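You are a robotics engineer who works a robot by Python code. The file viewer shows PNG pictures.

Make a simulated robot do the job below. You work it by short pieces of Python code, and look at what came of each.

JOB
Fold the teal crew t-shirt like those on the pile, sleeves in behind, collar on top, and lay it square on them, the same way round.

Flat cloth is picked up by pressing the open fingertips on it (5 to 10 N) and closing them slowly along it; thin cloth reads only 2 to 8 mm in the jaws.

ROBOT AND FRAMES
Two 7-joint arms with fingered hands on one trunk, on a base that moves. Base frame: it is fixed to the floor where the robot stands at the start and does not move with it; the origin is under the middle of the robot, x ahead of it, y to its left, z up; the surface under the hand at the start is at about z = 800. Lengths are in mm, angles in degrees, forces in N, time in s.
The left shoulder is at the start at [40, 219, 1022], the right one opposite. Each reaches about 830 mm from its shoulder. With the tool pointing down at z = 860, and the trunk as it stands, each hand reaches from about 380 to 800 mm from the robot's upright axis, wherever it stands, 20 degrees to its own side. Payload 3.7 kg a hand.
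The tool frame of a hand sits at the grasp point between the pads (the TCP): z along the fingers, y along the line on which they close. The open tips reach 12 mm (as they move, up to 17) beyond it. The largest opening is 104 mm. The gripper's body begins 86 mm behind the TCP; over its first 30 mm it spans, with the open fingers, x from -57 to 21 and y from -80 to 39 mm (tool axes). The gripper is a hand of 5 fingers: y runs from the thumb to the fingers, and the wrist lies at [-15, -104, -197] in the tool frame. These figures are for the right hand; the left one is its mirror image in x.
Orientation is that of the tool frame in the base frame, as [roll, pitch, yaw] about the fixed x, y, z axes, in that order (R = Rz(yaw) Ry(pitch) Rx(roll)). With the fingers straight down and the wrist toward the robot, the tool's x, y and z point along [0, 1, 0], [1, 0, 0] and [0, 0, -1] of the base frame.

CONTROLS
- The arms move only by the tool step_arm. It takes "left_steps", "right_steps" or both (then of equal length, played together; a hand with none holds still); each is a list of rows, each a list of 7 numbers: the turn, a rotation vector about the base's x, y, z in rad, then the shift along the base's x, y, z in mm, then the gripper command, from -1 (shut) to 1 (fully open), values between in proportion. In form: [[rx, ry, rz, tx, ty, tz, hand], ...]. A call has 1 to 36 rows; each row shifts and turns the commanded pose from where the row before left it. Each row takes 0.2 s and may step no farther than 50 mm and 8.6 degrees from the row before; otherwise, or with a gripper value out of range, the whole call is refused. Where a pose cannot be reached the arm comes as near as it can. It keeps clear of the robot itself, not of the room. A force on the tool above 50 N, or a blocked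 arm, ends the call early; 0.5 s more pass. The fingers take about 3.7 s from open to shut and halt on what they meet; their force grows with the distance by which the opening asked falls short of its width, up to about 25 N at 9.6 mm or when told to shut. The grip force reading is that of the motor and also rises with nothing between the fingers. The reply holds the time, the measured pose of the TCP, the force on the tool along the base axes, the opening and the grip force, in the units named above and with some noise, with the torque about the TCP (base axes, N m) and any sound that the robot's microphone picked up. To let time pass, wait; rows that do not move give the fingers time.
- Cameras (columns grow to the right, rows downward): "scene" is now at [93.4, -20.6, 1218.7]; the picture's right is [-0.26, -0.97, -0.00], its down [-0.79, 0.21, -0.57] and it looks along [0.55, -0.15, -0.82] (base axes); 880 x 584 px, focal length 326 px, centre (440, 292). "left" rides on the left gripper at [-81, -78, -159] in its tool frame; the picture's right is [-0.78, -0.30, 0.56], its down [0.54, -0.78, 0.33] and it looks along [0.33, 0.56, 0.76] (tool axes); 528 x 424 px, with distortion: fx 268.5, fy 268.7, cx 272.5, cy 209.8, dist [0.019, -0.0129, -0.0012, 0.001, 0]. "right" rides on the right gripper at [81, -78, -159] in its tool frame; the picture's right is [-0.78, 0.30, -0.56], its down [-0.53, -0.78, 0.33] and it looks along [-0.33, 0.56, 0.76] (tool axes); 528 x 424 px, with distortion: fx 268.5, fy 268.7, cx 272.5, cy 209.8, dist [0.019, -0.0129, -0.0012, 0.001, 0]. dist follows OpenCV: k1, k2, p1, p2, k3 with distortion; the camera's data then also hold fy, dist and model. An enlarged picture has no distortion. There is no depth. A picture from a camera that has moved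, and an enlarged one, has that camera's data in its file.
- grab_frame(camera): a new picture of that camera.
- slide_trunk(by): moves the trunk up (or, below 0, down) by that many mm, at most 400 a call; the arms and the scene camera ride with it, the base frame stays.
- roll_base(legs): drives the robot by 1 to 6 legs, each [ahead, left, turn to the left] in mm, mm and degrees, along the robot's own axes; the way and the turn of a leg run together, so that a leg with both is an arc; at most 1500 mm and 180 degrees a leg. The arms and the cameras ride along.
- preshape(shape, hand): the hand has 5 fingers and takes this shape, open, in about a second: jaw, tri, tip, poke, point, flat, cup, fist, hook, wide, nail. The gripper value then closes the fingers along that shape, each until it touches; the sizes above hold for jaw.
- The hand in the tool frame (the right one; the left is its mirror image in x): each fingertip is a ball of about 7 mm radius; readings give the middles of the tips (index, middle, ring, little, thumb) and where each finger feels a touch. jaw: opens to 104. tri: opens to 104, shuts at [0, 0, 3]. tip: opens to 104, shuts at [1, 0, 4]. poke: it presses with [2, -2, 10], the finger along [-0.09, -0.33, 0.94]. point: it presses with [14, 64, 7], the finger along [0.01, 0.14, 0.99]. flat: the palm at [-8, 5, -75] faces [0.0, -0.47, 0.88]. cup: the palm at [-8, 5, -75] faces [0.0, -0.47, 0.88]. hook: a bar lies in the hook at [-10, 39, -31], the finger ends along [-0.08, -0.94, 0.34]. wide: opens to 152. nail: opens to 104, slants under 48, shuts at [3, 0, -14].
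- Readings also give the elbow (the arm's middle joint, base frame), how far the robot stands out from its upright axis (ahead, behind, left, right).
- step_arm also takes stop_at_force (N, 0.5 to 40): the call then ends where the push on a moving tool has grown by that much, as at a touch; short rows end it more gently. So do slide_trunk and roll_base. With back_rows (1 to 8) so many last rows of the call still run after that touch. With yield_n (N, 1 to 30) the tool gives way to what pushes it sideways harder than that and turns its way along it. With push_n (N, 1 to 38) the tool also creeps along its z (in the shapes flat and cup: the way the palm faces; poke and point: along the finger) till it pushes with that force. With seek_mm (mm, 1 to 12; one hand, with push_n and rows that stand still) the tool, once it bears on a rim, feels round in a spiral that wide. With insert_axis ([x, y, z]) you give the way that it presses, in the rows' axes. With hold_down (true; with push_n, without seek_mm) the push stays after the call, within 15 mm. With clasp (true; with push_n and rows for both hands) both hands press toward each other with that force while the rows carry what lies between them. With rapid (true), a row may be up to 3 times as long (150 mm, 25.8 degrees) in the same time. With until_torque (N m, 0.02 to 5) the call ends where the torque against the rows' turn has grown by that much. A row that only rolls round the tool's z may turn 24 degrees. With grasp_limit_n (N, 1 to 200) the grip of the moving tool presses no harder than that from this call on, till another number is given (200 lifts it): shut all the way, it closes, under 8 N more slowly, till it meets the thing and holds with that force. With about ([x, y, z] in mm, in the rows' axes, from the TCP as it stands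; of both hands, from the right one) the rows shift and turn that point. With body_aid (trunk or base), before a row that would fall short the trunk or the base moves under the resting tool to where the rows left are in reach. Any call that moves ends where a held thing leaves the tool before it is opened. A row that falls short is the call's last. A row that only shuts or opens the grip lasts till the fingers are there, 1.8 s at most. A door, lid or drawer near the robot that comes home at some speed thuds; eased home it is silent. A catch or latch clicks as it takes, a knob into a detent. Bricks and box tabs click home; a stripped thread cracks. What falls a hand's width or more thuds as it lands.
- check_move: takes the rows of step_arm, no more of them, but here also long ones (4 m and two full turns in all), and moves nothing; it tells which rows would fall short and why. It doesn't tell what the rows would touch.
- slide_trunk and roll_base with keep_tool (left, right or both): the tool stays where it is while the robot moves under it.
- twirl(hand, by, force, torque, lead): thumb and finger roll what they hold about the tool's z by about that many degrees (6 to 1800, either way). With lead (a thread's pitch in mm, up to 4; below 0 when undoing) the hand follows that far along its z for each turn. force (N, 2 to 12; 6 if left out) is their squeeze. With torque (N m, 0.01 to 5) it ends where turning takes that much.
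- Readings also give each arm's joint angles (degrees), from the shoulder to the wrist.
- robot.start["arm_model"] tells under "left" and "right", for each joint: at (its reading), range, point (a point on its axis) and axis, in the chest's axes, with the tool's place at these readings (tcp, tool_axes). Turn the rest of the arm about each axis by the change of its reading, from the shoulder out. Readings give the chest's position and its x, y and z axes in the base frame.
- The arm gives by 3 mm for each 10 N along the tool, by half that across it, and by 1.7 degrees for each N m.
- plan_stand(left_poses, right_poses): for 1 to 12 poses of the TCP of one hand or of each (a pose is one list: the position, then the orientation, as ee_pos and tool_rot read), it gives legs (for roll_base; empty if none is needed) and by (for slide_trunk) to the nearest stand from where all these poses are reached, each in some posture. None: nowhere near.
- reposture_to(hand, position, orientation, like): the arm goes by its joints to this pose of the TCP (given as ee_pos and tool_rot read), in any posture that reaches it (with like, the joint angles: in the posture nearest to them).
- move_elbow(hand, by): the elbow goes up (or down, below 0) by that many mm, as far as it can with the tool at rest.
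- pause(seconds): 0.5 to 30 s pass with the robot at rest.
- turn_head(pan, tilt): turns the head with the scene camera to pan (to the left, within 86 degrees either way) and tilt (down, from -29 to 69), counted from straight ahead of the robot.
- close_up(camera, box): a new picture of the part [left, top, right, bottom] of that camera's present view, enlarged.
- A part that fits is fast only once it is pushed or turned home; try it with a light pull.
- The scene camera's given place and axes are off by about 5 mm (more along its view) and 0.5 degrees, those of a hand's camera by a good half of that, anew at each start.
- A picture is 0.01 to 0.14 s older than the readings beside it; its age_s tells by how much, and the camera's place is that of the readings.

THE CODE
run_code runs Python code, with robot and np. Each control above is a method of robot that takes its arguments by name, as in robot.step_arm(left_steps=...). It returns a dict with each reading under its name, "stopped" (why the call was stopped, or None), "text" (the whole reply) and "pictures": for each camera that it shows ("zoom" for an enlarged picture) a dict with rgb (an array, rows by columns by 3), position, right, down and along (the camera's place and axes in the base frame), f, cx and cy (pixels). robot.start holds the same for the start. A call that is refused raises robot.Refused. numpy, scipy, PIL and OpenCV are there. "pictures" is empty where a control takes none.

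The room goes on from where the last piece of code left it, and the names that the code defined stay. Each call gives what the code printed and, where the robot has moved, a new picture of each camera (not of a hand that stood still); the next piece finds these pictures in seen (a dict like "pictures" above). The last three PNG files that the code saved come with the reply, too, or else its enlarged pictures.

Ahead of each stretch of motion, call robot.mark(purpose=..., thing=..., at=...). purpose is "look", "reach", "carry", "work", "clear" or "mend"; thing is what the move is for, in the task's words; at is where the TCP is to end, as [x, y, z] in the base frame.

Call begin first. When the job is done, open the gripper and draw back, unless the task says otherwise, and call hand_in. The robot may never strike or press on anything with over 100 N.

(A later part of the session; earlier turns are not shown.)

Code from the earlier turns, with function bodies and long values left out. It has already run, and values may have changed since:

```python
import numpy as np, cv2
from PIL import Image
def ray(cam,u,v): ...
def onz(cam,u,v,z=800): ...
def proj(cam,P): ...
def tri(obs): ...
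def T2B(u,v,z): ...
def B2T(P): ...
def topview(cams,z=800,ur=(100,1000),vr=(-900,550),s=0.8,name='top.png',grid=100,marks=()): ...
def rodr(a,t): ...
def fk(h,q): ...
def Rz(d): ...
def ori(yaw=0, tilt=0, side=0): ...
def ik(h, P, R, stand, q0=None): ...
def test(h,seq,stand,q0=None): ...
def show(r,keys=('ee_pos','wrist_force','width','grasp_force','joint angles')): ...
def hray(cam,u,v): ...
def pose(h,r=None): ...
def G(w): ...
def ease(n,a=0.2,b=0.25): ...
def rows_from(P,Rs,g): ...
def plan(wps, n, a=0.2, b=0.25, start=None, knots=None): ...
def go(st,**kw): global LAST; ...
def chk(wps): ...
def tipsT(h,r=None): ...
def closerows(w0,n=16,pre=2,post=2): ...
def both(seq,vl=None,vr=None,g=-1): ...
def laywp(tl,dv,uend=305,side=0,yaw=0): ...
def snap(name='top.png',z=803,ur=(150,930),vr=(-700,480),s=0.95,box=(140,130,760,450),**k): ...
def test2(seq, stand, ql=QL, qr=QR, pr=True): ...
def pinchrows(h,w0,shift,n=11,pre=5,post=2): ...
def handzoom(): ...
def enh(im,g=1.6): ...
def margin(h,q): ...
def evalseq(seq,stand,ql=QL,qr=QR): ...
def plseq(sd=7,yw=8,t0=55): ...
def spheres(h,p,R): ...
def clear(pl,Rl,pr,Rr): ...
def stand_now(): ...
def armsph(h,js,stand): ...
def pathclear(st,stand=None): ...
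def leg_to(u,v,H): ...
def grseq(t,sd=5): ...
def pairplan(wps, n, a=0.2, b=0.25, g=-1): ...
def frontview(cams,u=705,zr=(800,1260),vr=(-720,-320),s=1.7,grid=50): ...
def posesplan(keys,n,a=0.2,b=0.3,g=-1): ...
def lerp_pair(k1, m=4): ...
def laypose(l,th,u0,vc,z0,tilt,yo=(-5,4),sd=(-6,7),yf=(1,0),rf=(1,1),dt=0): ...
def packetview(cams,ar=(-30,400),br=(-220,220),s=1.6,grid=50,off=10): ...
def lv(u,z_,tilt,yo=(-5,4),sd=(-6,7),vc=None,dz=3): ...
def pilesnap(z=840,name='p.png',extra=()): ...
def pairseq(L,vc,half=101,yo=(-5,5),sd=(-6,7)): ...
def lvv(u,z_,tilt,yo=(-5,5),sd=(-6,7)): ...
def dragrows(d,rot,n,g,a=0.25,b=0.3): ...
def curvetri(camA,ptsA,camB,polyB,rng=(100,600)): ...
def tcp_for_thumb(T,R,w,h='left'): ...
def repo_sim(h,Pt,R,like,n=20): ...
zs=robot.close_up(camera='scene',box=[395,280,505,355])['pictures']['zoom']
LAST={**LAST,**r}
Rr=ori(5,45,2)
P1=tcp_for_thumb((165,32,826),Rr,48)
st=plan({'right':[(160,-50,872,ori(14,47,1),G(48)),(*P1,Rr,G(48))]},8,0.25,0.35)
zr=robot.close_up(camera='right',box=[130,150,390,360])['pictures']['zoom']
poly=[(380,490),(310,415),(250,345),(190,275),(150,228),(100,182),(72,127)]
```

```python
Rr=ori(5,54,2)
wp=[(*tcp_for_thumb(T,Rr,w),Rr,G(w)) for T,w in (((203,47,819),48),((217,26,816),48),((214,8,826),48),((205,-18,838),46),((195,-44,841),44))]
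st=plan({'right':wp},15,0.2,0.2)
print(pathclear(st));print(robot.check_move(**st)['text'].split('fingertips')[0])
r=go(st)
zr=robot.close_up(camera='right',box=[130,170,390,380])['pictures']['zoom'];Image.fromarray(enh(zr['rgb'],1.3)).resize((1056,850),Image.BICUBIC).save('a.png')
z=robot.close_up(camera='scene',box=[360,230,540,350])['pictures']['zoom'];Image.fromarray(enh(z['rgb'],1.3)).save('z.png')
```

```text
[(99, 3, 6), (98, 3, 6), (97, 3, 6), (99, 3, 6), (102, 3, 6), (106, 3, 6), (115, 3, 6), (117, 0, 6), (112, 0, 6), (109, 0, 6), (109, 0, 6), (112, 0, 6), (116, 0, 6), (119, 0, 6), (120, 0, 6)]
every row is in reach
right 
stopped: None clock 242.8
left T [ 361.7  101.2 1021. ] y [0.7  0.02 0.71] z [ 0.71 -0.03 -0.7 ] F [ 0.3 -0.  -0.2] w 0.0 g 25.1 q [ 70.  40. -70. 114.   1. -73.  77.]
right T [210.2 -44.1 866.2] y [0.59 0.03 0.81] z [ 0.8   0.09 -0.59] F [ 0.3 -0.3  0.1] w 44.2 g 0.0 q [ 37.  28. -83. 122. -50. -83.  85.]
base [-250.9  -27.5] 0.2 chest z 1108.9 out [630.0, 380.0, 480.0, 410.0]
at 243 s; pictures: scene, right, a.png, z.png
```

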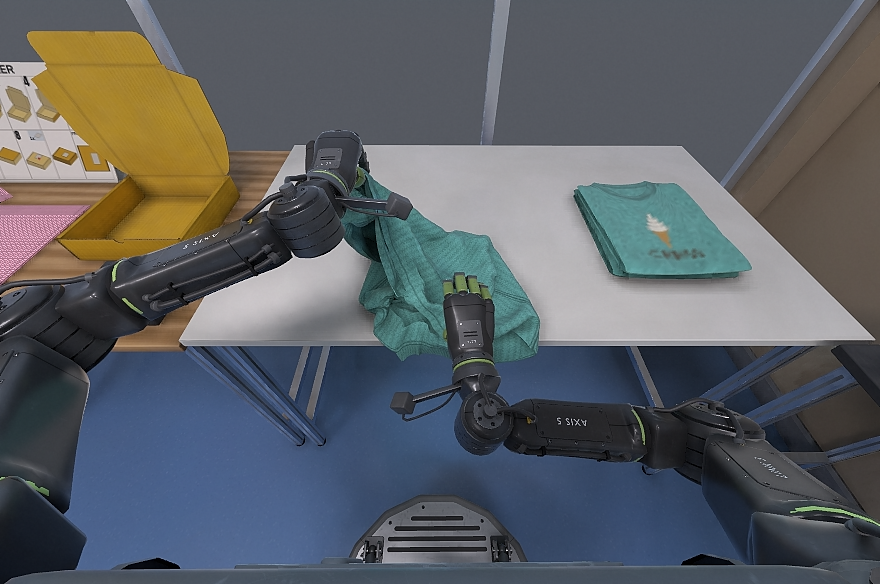

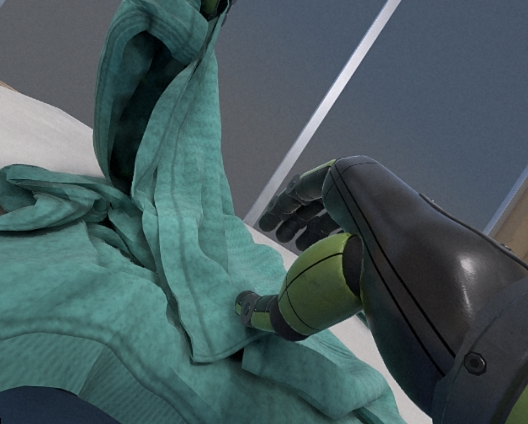

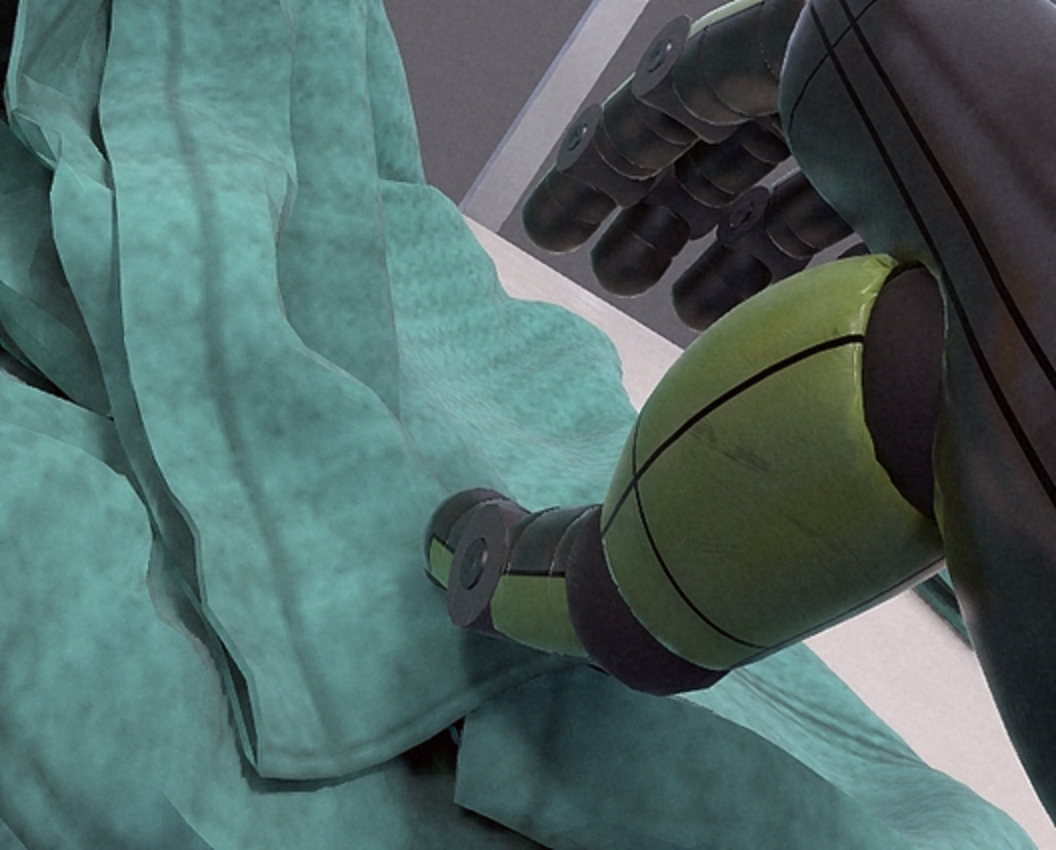

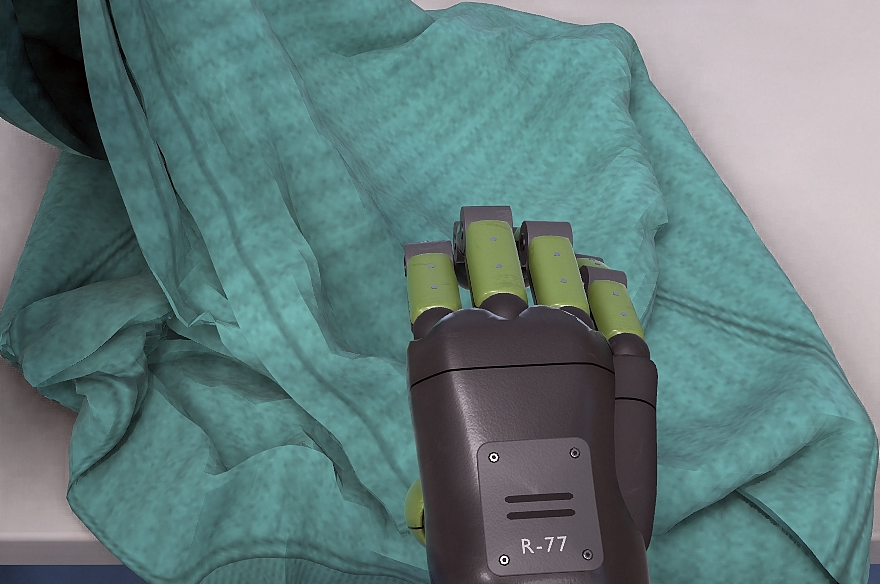

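```python
Rr=ori(40,0,5)
st=plan({'right':[(205,-38,868,ori(22,28,3),G(40)),(200,-26,852,Rr,G(36))]},10,0.25,0.3)
print(pathclear(st));print(robot.check_move(**st)['text'].split('fingertips')[0])
```

```text
LIMIT right 5.767886703704671 9.01914660846882
[(118, 0, 6), (114, 0, 6), (107, 0, 6), (101, 0, 6), (96, 0, 6), (93, 0, 5), (86, 0, 5), (77, 0, 3), (67, 0, 3), (63, 0, 3)]
every row is in reach
right
at 243 s; pictures: scene
```

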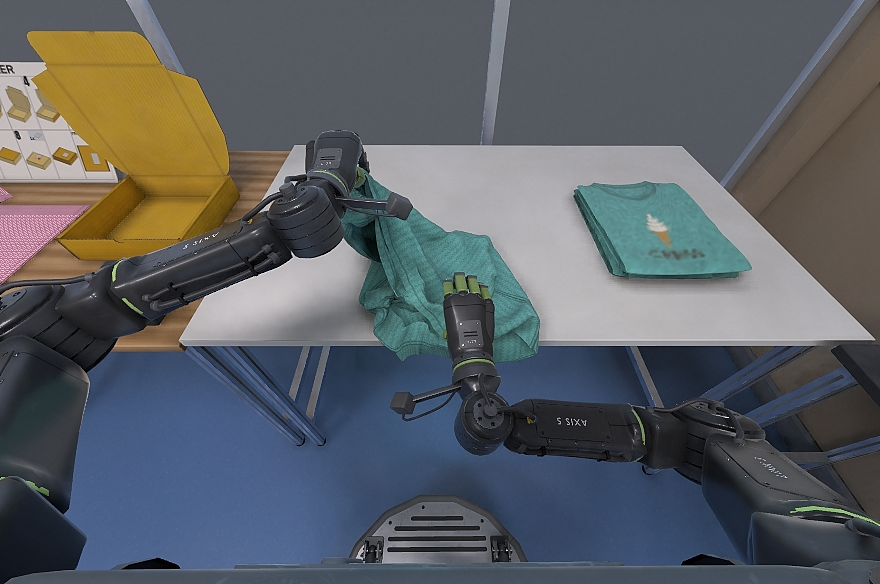

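```python
print([B2T(onz(zr,x/2,y/2,zz)).round(0) for x,y,zz in ((260,778,806),(457,803,809),(465,718,811),(200,590,815),(125,370,830),(400,430,825))])
st=plan({'right':[(205,-38,868,ori(22,28,3),G(40)),(200,-28,856,Rr,G(36))]},12,0.25,0.3)
r=go(st)
Rc=robot.grab_frame(camera='right')['pictures']['right']
mk=[tuple(t[:2]) for t in tipsT('right')]
a=topview([Rc],z=812,ur=(130,310),vr=(-120,80),s=4,name=None,grid=20,marks=mk);Image.fromarray(enh(a,1.3)).save('top.png');print(np.round(tipsT('right')))
```

```text
[array([167., -25., 806.]), array([175., -55., 809.]), array([194., -57., 811.]), array([187.,  -8., 815.]), array([210.,  18., 830.]), array([266., -40., 825.])]
stopped: None clock 245.5
left T [ 361.6  100.8 1021.4] y [0.7  0.02 0.71] z [ 0.71 -0.03 -0.7 ] F [ 0.2  0.1 -0.3] w 0.0 g 24.7 q [ 70.  40. -70. 114.   1. -73.  77.]
right T [200.  -28.2 856.5] y [ 0.77  0.64 -0.  ] z [-0.06  0.07 -1.  ] F [-0.4 -0.2  0.1] w 36.6 g 0.0 q [ 69.  33. -76. 112.  55. -67.  41.]
base [-250.9  -27.5] 0.2 chest z 1108.6 out [630.0, 380.0, 480.0, 440.0]
[[216.  -8. 853.]
 [226. -21. 851.]
 [237. -34. 854.]
 [249. -44. 864.]
 [181. -45. 853.]]
at 246 s; pictures: scene, right, top.png
```

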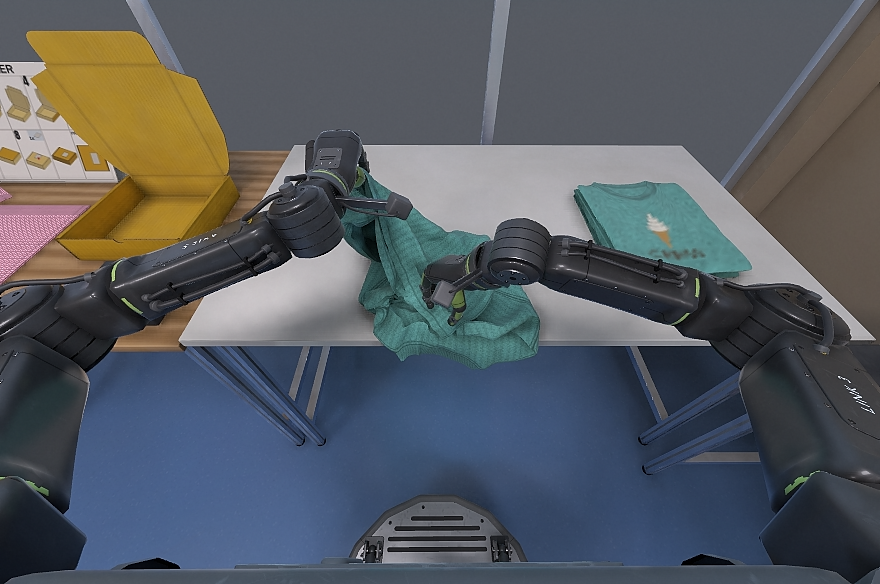

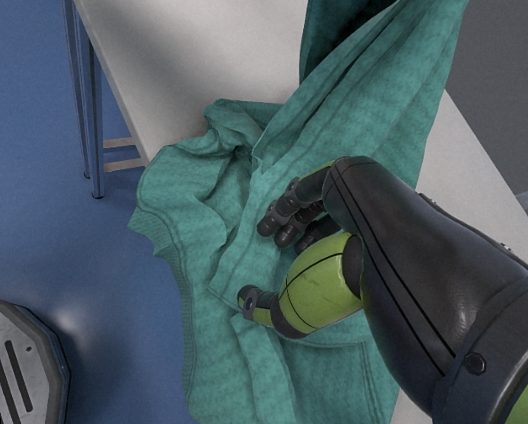

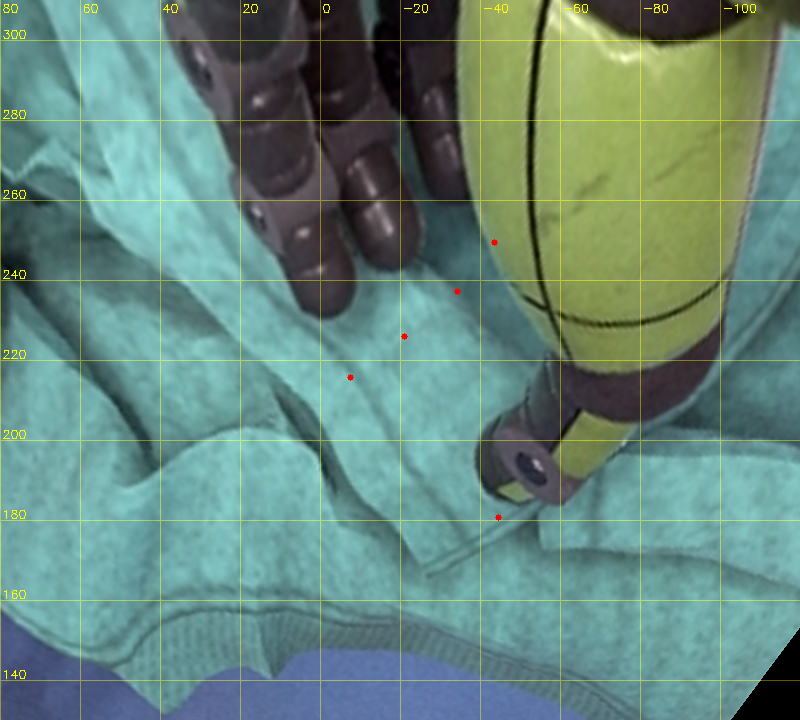

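```python
st=plan({'right':[(203,-21,825,Rr,G(36))]},4,0.2,0.4)
r=go(st)
r=go({'right_steps':pinchrows('right',36,5,n=9,pre=5,post=2)},push_n=4)
p=B2T(pose('right')[0])
st=plan({'right':[(p[0]+6,p[1]-8,p[2]+35,ori(36,0,5),-1)]},4,0.3,0.4)
r=go(st)
zr=robot.close_up(camera='right',box=[130,170,390,380])['pictures']['zoom'];Image.fromarray(enh(zr['rgb'],1.3)).resize((1056,850),Image.BICUBIC).save('a.png')
z=robot.close_up(camera='scene',box=[360,250,540,370])['pictures']['zoom'];Image.fromarray(enh(z['rgb'],1.3)).save('z.png')
```

```text
stopped: None clock 246.8
left T [ 361.7  100.9 1021.4] y [0.7  0.02 0.71] z [ 0.71 -0.03 -0.7 ] F [ 0.2 -0.1 -0.2] w 0.0 g 25.2 q [ 70.  40. -70. 114.   1. -73.  77.]
right T [203.5 -21.2 824.5] y [ 0.76  0.65 -0.  ] z [-0.06  0.07 -1.  ] F [-0.4 -0.   0.5] w 36.6 g 0.1 q [ 66.  31. -78. 110.  52. -63.  41.]
base [-250.9  -27.5] 0.2 chest z 1108.5 out [630.0, 380.0, 480.0, 440.0]
stopped: None clock 252.8
left T [ 361.6  101.  1021.4] y [0.7  0.02 0.71] z [ 0.71 -0.03 -0.7 ] F [ 0.2 -0.  -0.3] w 0.0 g 25.3 q [ 70.  40. -70. 114.   1. -73.  77.]
right T [206.9 -16.9 818.7] y [0.76 0.65 0.  ] z [-0.06  0.07 -1.  ] F [0.  0.3 4.3] w 6.2 g 25.0 q [ 66.  30. -78. 108.  51. -62.  40.]
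base [-250.9  -27.5] 0.2 chest z 1108.5 out [630.0, 380.0, 480.0, 430.0]
stopped: None clock 254.2
left T [ 361.8  100.9 1021.3] y [0.7  0.02 0.71] z [ 0.71 -0.03 -0.7 ] F [ 0.3  0.1 -0.2] w 0.0 g 24.2 q [ 70.  40. -70. 114.   1. -73.  77.]
right T [213.5 -25.5 852.1] y [ 0.81  0.58 -0.  ] z [-0.05  0.07 -1.  ] F [-0.4 -0.1 -0.2] w 6.0 g 24.7 q [ 69.  31. -76. 110.  52. -68.  44.]
base [-250.9  -27.5] 0.2 chest z 1108.5 out [630.0, 380.0, 480.0, 440.0]
at 254 s; pictures: scene, right, a.png, z.png
```

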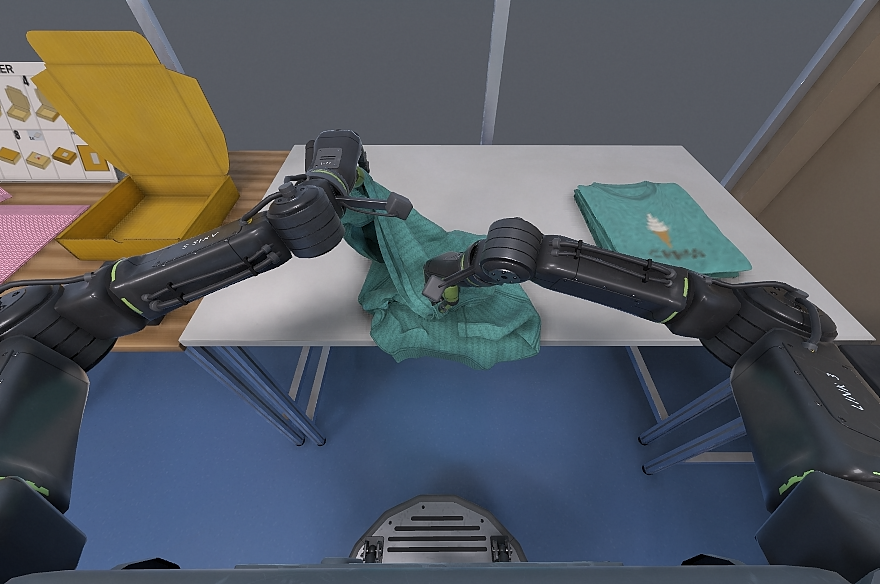

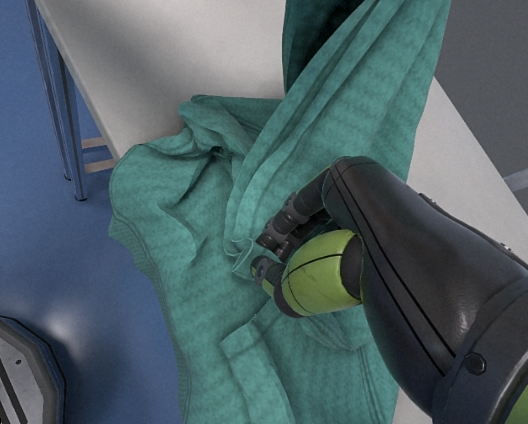

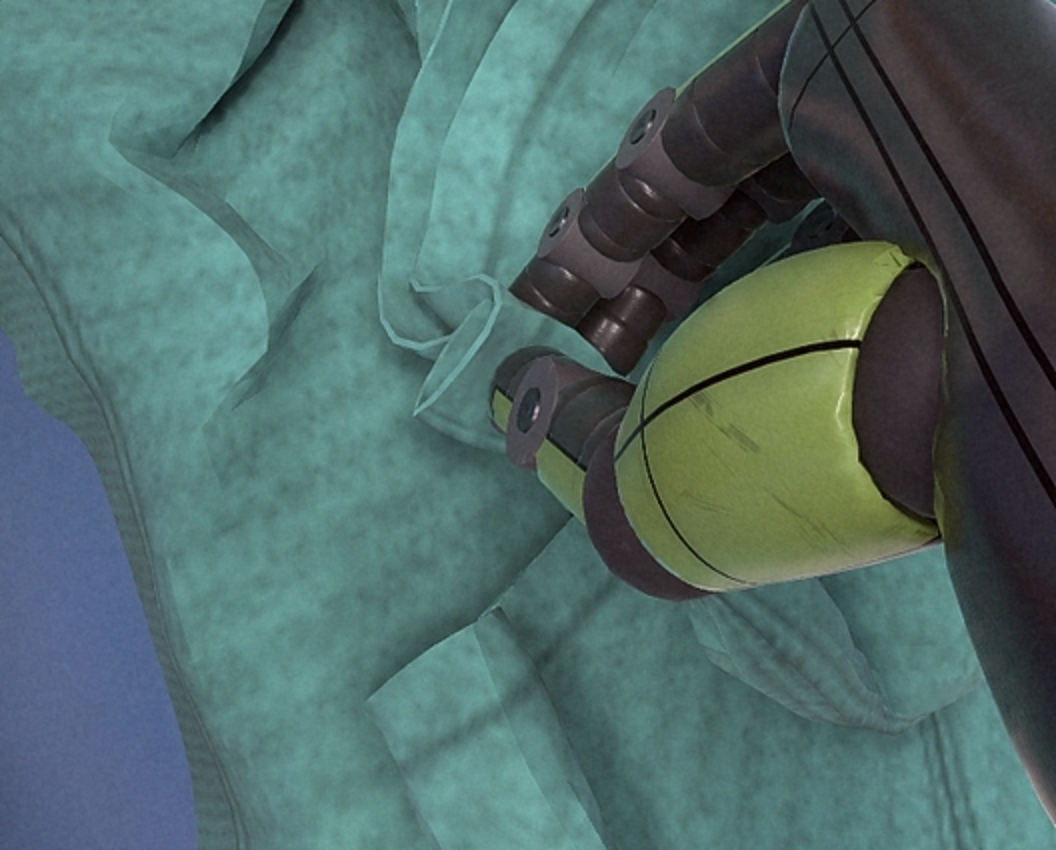

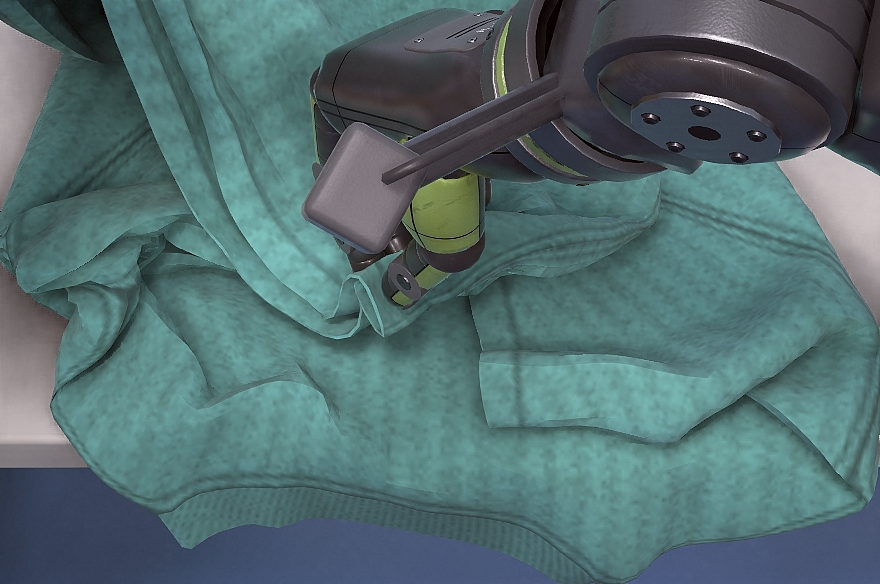

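```python
st=plan({'right':[(275,-110,925,ori(36,5,4),-1),(365,-180,1005,ori(36,12,2),-1),(435,-200,1062,ori(36,18,0),-1)],
         'left':[(372,100,1028,ori(0,45,-2),-1),(402,99,1045,ori(0,45,-2),-1),(438,97,1060,ori(0,45,-2),-1)]},14,0.2,0.3)
print(pathclear(st));print(robot.check_move(**st)['text'].split('fingertips')[0])
robot.mark(purpose='mend',thing='teal crew t-shirt (open the hem half)',at=[float(x) for x in T2B(435,-200,1062)])
r=go(st)
z=robot.close_up(camera='scene',box=[290,120,630,380])['pictures']['zoom'];Image.fromarray(enh(z['rgb'],1.3)).save('z.png')
```

```text
[(50, 0, 0), (49, 0, 0), (52, 0, 0), (63, 0, 0), (77, 0, 0), (95, 0, 0), (115, 0, 0), (134, 0, 0), (150, 0, 0), (163, 0, 0), (172, 0, 0), (178, 0, 0), (181, 0, 0), (182, 0, 0)]
every row is in reach
left 
stopped: None clock 258.0
left T [ 437.4   96.4 1060. ] y [0.71 0.03 0.71] z [ 0.71 -0.02 -0.71] F [ 0.5 -0.5 -0.3] w 0.0 g 25.3 q [ 77.  32. -69.  96.   7. -64.  71.]
right T [ 434.2 -199.9 1060.7] y [0.77 0.56 0.31] z [ 0.25  0.18 -0.95] F [-0.3  0.1 -0.2] w 5.5 g 24.5 q [ 86.  35. -59.  66.  83. -60. -10.]
base [-250.9  -27.5] 0.2 chest z 1108.5 out [730.0, 380.0, 450.0, 460.0]
at 258 s; pictures: scene, right, left, z.png
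```

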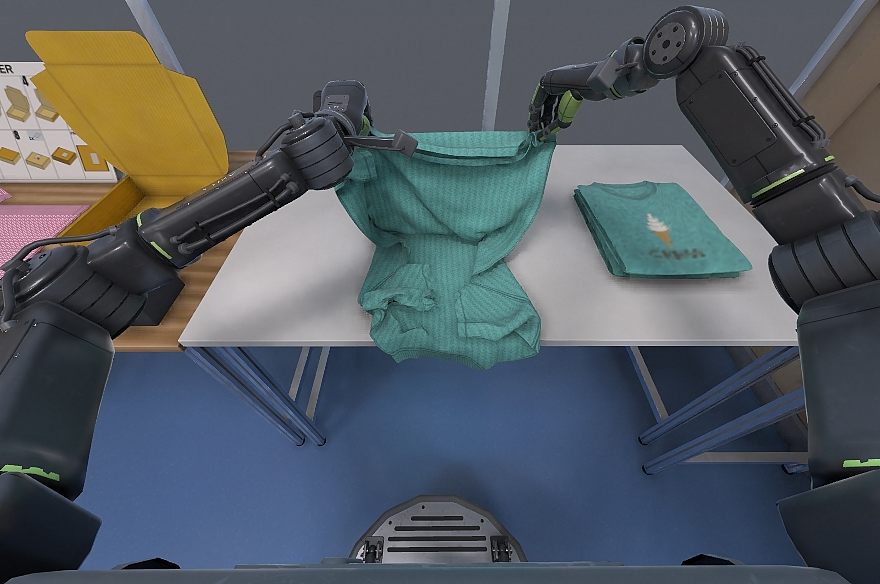

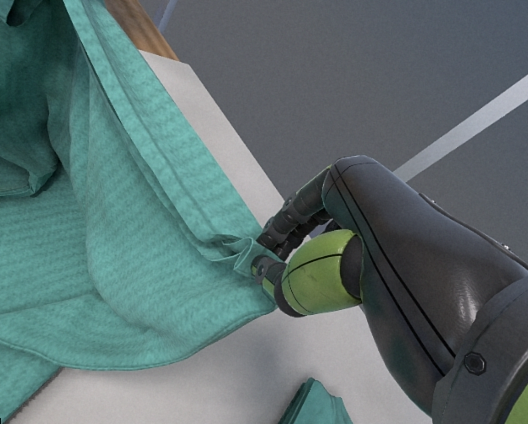

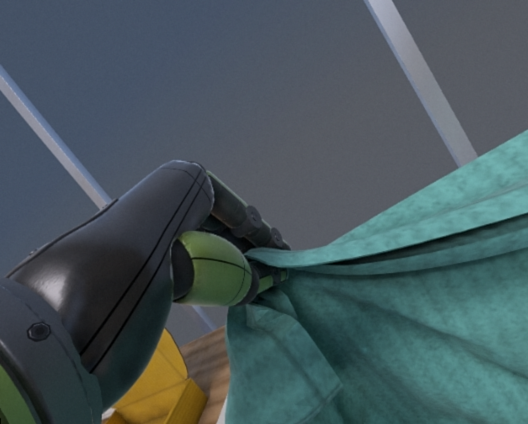

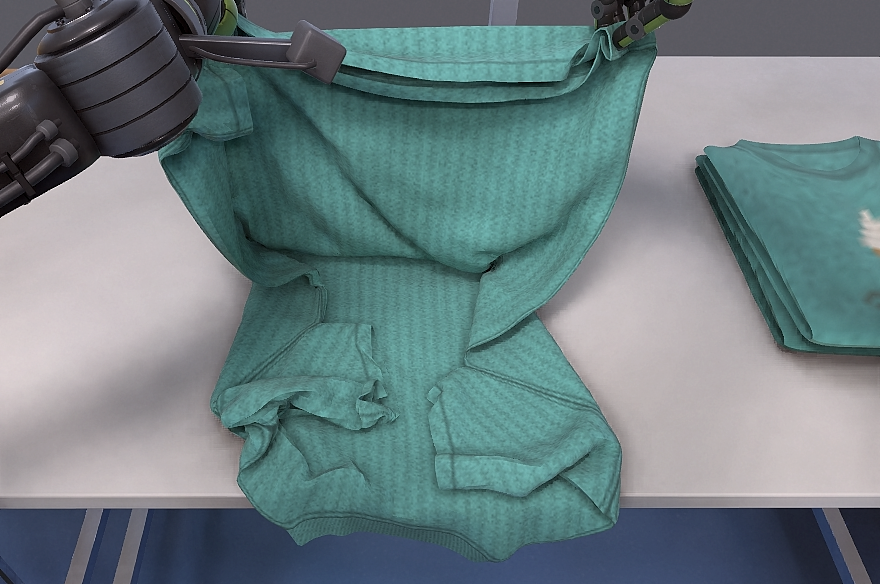

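```python
ql=LAST['left_joint angles'];qr=LAST['right_joint angles']
mid=[((515,97,1010,0,42,-2),(515,-203,1012,30,28,0))]
print(evalseq(mid,stand_now(),ql,qr))
for bv in (-27,-45):
  for cz in (1108,1050):
    seq=mid+[((600,97,935,0,35,-2),(600,-205,937,28,25,0)),((700,97,855,0,20,-2),(700,-208,857,25,15,0)),((765,97,818,0,15,-2),(765,-208,822,25,12,0)),((800,97,822,0,25,-2),(770,-150,880,25,15,0)),((800,97,822,0,30,-2),(765,-50,825,35,15,0))]
    print(bv,cz,evalseq(seq,(5,bv,0,cz),ql,qr))
```

```text
0(j4 69)/0(43,j4)
-27 1108 0(j4 134)/0(20,j4)  0(j4 112)/0(41,j4)  0(j4 75)/0(55,j2)  0(j4 39)/0(13,j4)  0(j4 26)/0(28,j4)  0(j4 32)/14(5,j4)
-27 1050 0(j4 134)/0(23,j4)  0(j4 114)/0(40,j4)  0(j4 78)/0(57,j2)  0(j4 45)/0(25,j4)  0(j4 37)/0(31,j4)  0(j4 42)/5(5,j4)
-45 1108 0(j4 135)/0(20,j4)  0(j4 113)/0(40,j4)  0(j4 76)/0(53,j2)  0(j4 40)/0(15,j4)  0(j4 29)/0(28,j4)  0(j4 34)/17(5,j4)
-45 1050 0(j4 135)/0(22,j4)  0(j4 115)/0(40,j4)  0(j4 79)/0(55,j2)  0(j4 46)/0(26,j4)  0(j4 39)/0(31,j4)  0(j4 44)/8(5,j4)
at 258 s; pictures: none, as the robot has not moved
```

```python
st=plan({'left':[(475,97,1045,ori(0,44,-2),-1),(522,97,1008,ori(0,42,-2),-1)],'right':[(473,-203,1047,ori(33,23,0),-1),(522,-206,1010,ori(30,27,0),-1)]},6,0.3,0.4)
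robot.mark(purpose='mend',thing='teal crew t-shirt (lay the hem half out)',at=[float(x) for x in T2B(760,97,820)])
r=go(st)
r=robot.roll_base(legs=[leg_to(0,-27,0)],keep_tool='both');LAST={**LAST,**r};show(LAST)
r=robot.slide_trunk(by=-60,keep_tool='both');LAST={**LAST,**r};show(LAST)
```

```text
stopped: None clock 259.8
left T [ 521.4   96.9 1007.8] y [0.74 0.02 0.67] z [ 0.67 -0.02 -0.74] F [ 0.4 -1.  -0.3] w 0.0 g 24.6 q [ 76.  22. -70.  69.   7. -47.  68.]
right T [ 521.8 -205.9 1010.8] y [0.77 0.44 0.45] z [ 0.39  0.23 -0.89] F [-0.1  0.5 -0.2] w 5.5 g 24.7 q [ 82.  25. -56.  44.  84. -43. -24.]
base [-250.9  -27.5] 0.2 chest z 1108.1 out [810.0, 380.0, 400.0, 410.0]
stopped: None clock 266.0
left T [ 520.9   98.6 1007.9] y [0.74 0.02 0.67] z [ 0.67 -0.02 -0.74] F [ 0.4 -0.7  0. ] w 0.0 g 24.6 q [ 67.  43. -70. 133.   2. -88.  77.]
right T [ 522.  -204.1 1010.5] y [0.77 0.44 0.46] z [ 0.39  0.23 -0.89] F [ 0.1  0.3 -0.3] w 5.5 g 24.9 q [ 68.  65. -57. 121.  59. -47.  31.]
base [ -1.5 -25.7] 0.1 chest z 1109.1 out [560.0, 380.0, 490.0, 580.0]
stopped: None clock 267.8
left T [ 521.    98.1 1008.5] y [0.74 0.02 0.67] z [ 0.67 -0.02 -0.74] F [ 0.4 -0.8 -0.3] w 0.0 g 25.1 q [ 74.  42. -65. 132.  12. -92.  73.]
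right T [ 521.8 -204.3 1011.5] y [0.77 0.44 0.46] z [ 0.39  0.23 -0.89] F [-0.1  0.3 -0.2] w 5.3 g 24.9 q [ 76.  63. -54. 119.  68. -54.  28.]
base [ -1.6 -25.7] 0.1 chest z 1049.5 out [560.0, 400.0, 490.0, 570.0]
at 268 s; pictures: scene, right, left
```

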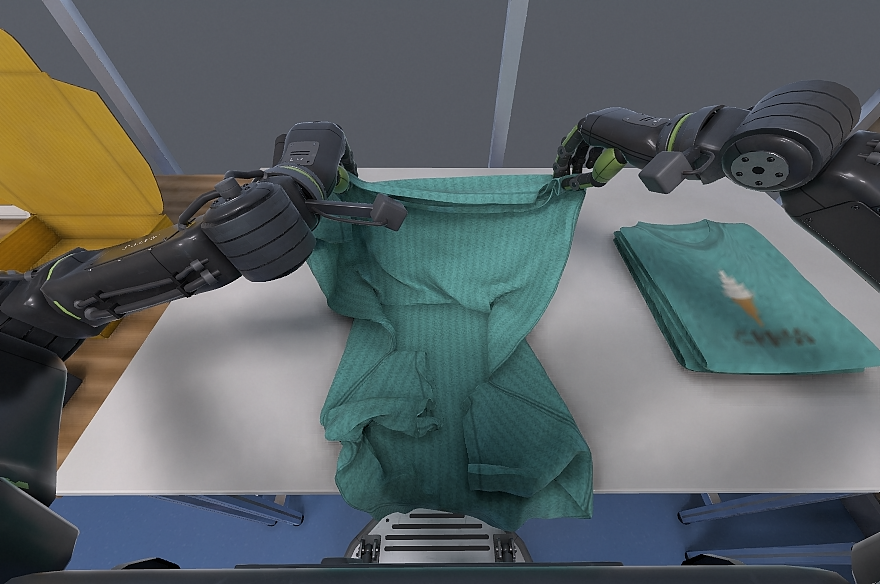

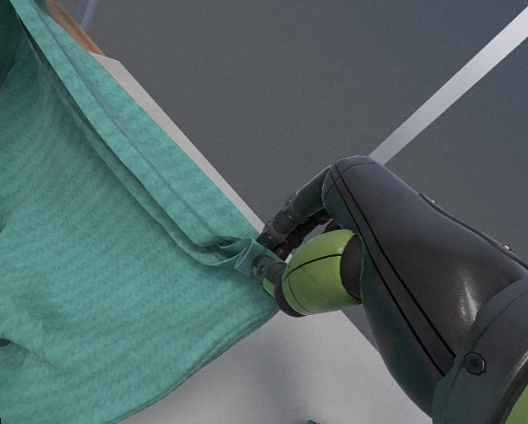

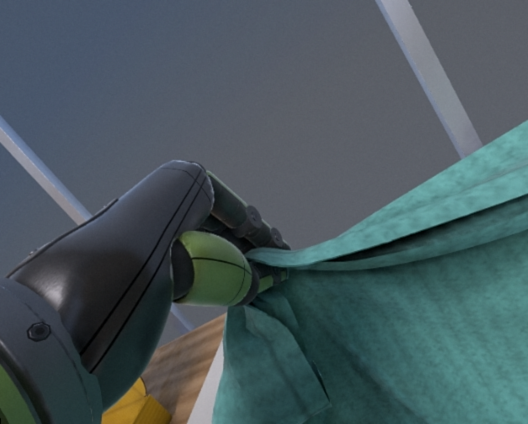

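```python
st=plan({'left':[(600,98,935,ori(0,35,-2),-1),(690,98,858,ori(0,22,-2),-1),(742,98,824,ori(0,12,-2),-1)],
         'right':[(598,-206,938,ori(26,22,0),-1),(686,-208,862,ori(20,14,0),-1),(735,-208,830,ori(15,8,0),-1)]},13,0.2,0.35)
print(pathclear(st)[-3:]);print(robot.check_move(**st)['text'].split('fingertips')[0])
r=go(st)
S,ZS=snap(box=(260,150,640,400),ur=(100,860),vr=(-350,300),s=1.3,grid=50,z=805)
```

```text
[(126, 0, 0), (124, 0, 0), (123, 0, 0)]
every row is in reach
left 
stopped: None clock 271.6
left T [741.3  97.9 824.2] y [0.98 0.01 0.21] z [ 0.21 -0.04 -0.98] F [ 0.2 -1.   0.2] w 0.0 g 24.6 q [ 76.  16. -69.  54.  39. -54.  44.]
right T [ 735.4 -207.2  828.6] y [0.96 0.26 0.14] z [ 0.14  0.04 -0.99] F [-0.2  0.7 -0.1] w 3.0 g 24.9 q [ 77.  24. -66.  50.  62. -51.  10.]
base [ -1.6 -25.7] 0.1 chest z 1049.0 out [780.0, 400.0, 370.0, 410.0]
at 272 s; pictures: scene, right, left, top.png
```

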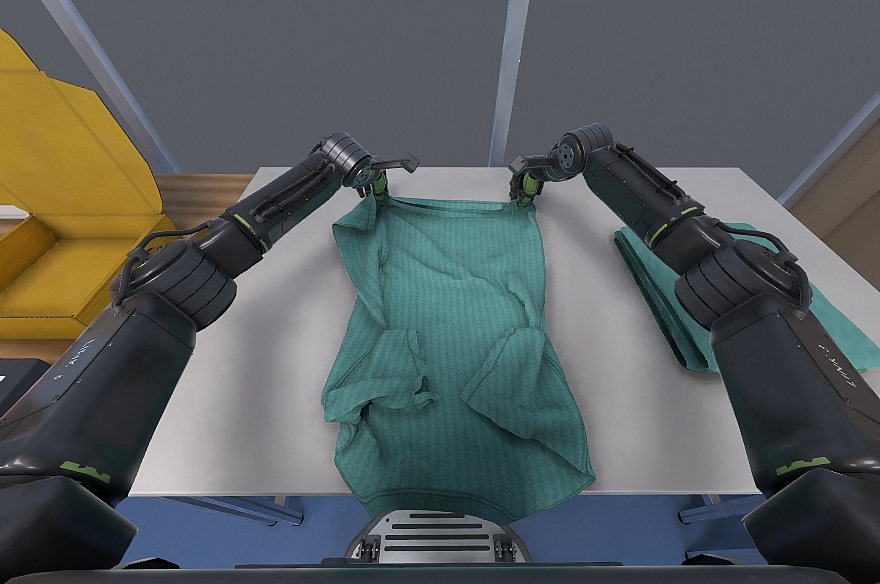

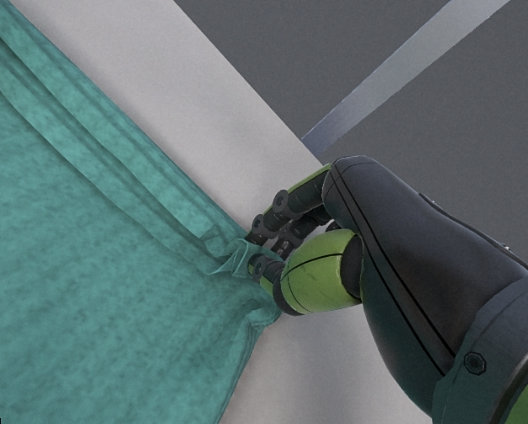

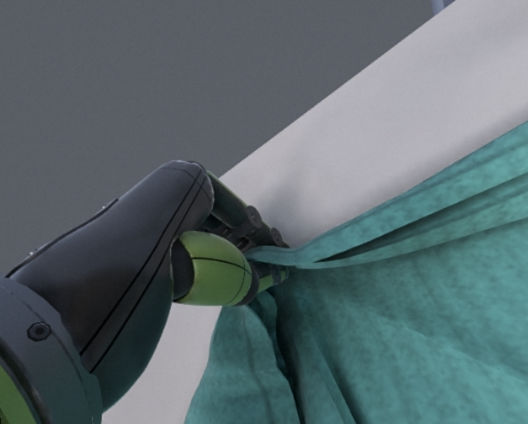

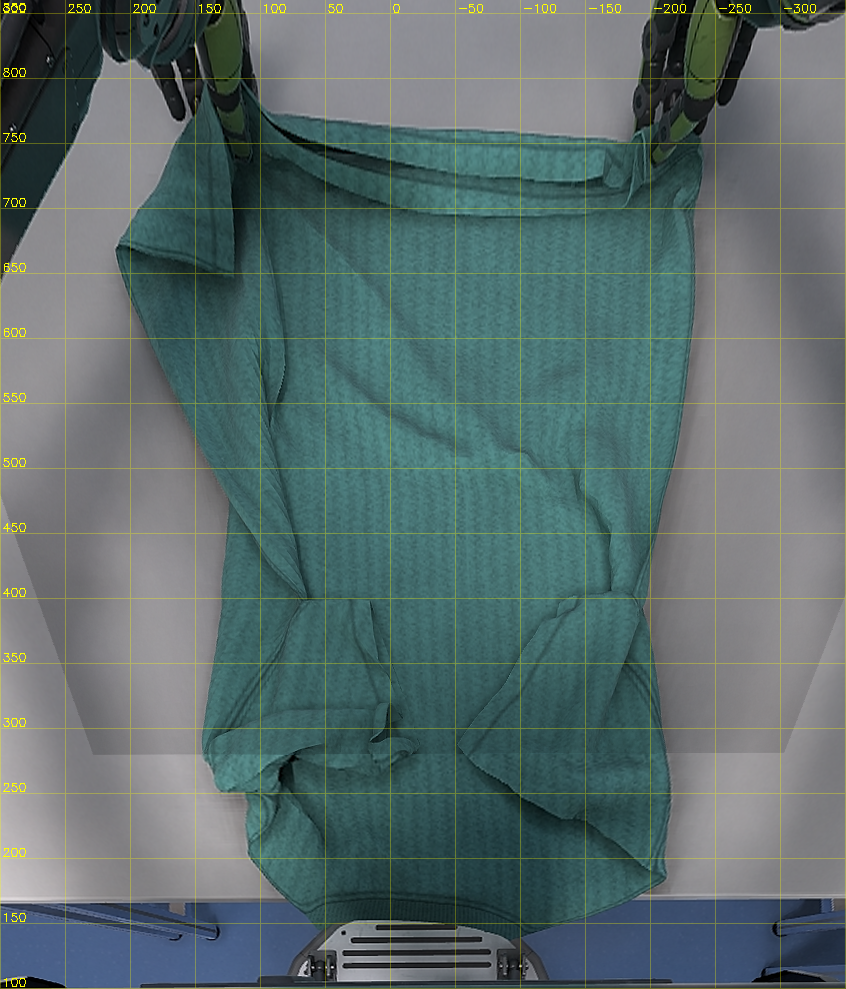

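```python
za=robot.close_up(camera='scene',box=[300,290,480,520])['pictures']['zoom']
zb=robot.close_up(camera='scene',box=[440,250,620,520])['pictures']['zoom']
zc=robot.close_up(camera='scene',box=[310,180,450,350])['pictures']['zoom']
Image.fromarray(enh(za['rgb'],1.5)).save('a.png');Image.fromarray(enh(zb['rgb'],1.5)).save('b.png');Image.fromarray(enh(zc['rgb'],1.5)).save('c.png')
```

```text
at 272 s; pictures: a.png, b.png, c.png
```

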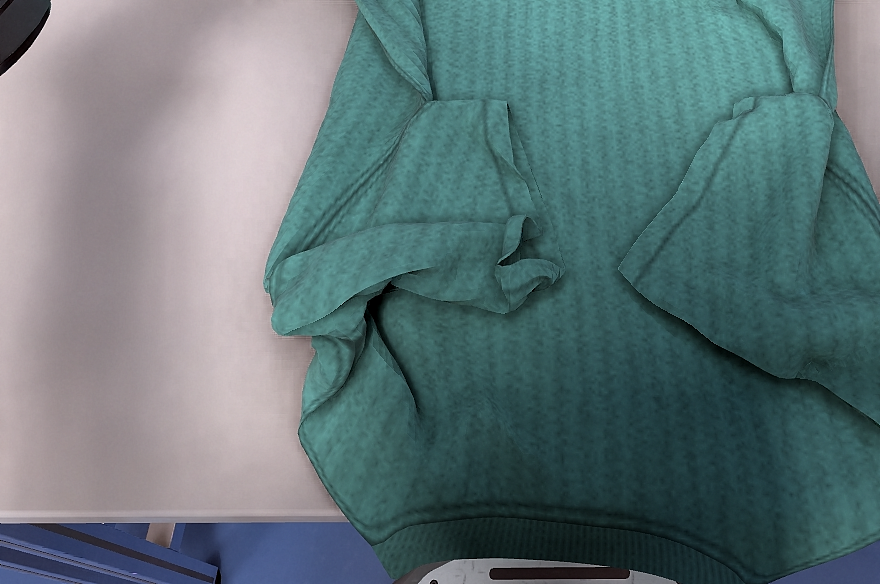

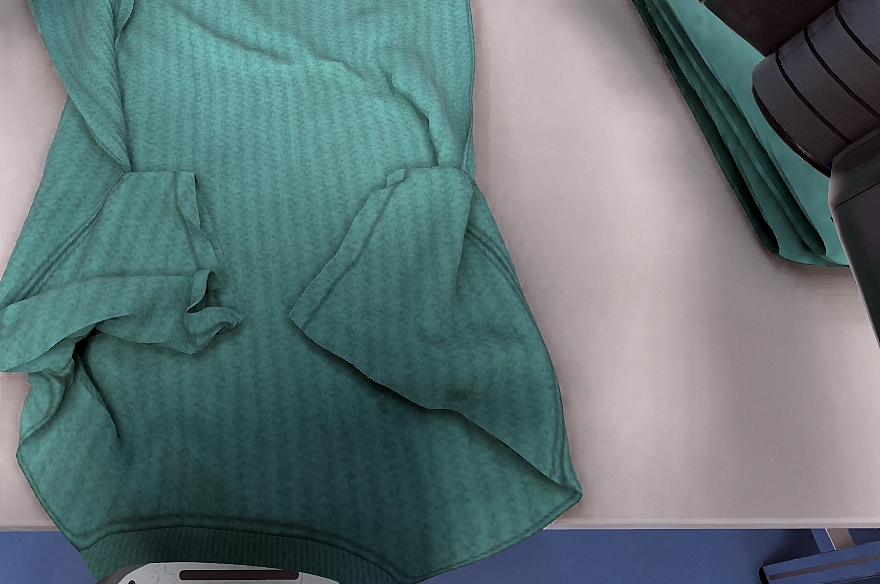

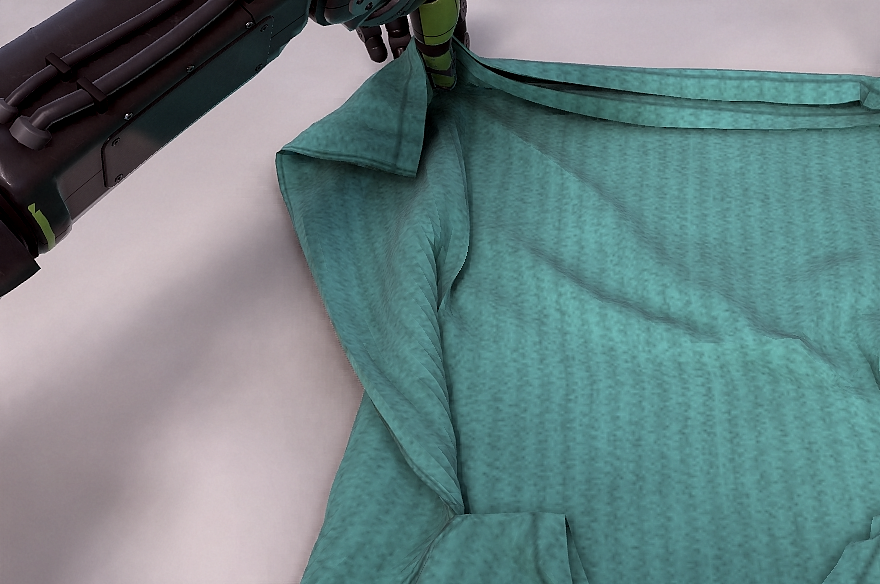

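```python
def thumbwp(T,R,w): return (*tcp_for_thumb(T,R,w),R,G(w))
print(np.round(tipsT('left')[4]),np.round(tipsT('right')[4]))
wl=[thumbwp((734,98,816),ori(0,14,-2),24),thumbwp((738,90,811),ori(-4,20,-2),44),thumbwp((756,52,810),ori(-14,32,-2),50),thumbwp((788,28,811),ori(-18,42,-2),44),thumbwp((786,34,850),ori(-18,42,-2),44)]
wr=[thumbwp((728,-209,821),ori(14,10,0),24),thumbwp((732,-209,816),ori(12,18,0),44),thumbwp((756,-208,814),ori(10,28,0),50),thumbwp((790,-206,815),ori(8,38,0),44),thumbwp((788,-206,852),ori(8,38,0),44)]
st=plan({'left':wl,'right':wr},20,0.0,0.15,knots=np.array([0,0.22,0.38,0.6,0.82,1.0]))
print(np.round([w[:3] for w in wl]),np.round([w[:3] for w in wr]))
print(pathclear(st));print(robot.check_move(**st)['text'].split('fingertips')[0])
```

```text
[737. 100. 819.] [ 730. -206.  827.]
[[753.  98. 823.]
 [765.  89. 823.]
 [782.  46. 829.]
 [808.  22. 833.]
 [806.  28. 872.]] [[ 747. -204.  827.]
 [ 759. -203.  827.]
 [ 784. -203.  831.]
 [ 812. -203.  835.]
 [ 810. -203.  872.]]
[(121, 0, 0), (120, 0, 0), (119, 0, 0), (118, 0, 0), (119, 0, 0), (118, 0, 0), (116, 0, 0), (114, 0, 0), (110, 0, 0), (104, 0, 0), (102, 0, 0), (97, 0, 0), (93, 0, 0), (90, 0, 0), (90, 0, 0), (90, 0, 0), (91, 0, 0), (93, 0, 0), (95, 0, 0), (96, 0, 0)]
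every row is in reach
left
at 272 s; pictures: scene
```

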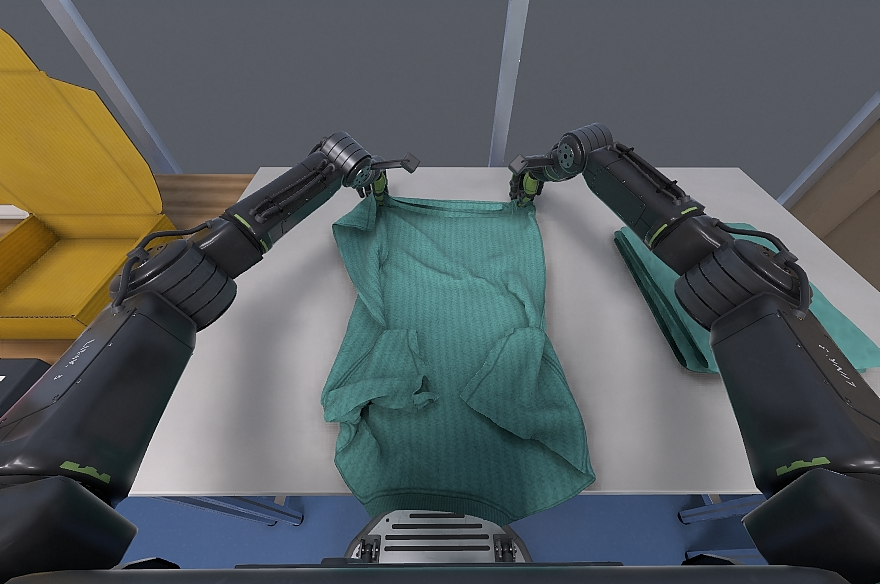

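```python
robot.mark(purpose='mend',thing='teal crew t-shirt (turn the hem band flat)',at=[float(x) for x in T2B(808,22,833)])
r=go(st,stop_at_force=None) if False else go(st)
S,ZS=snap(box=(260,150,640,400),ur=(100,860),vr=(-350,300),s=1.3,grid=50,z=805)
```

```text
stopped: None clock 276.2
left T [807.3  28.6 870.7] y [ 0.72 -0.21  0.66] z [ 0.63 -0.23 -0.75] F [ 0.3  0.1 -0.2] w 44.4 g 0.0 q [ 72.  10. -66.  41.  22. -14.  44.]
right T [ 810.1 -203.6  871.9] y [0.78 0.11 0.61] z [ 0.61  0.08 -0.79] F [ 0.6 -0.6 -0.5] w 43.7 g 0.0 q [ 70.  21. -60.  49.  25. -23.  38.]
base [ -1.6 -25.7] 0.1 chest z 1049.5 out [850.0, 400.0, 330.0, 400.0]
at 276 s; pictures: scene, right, left, top.png
```

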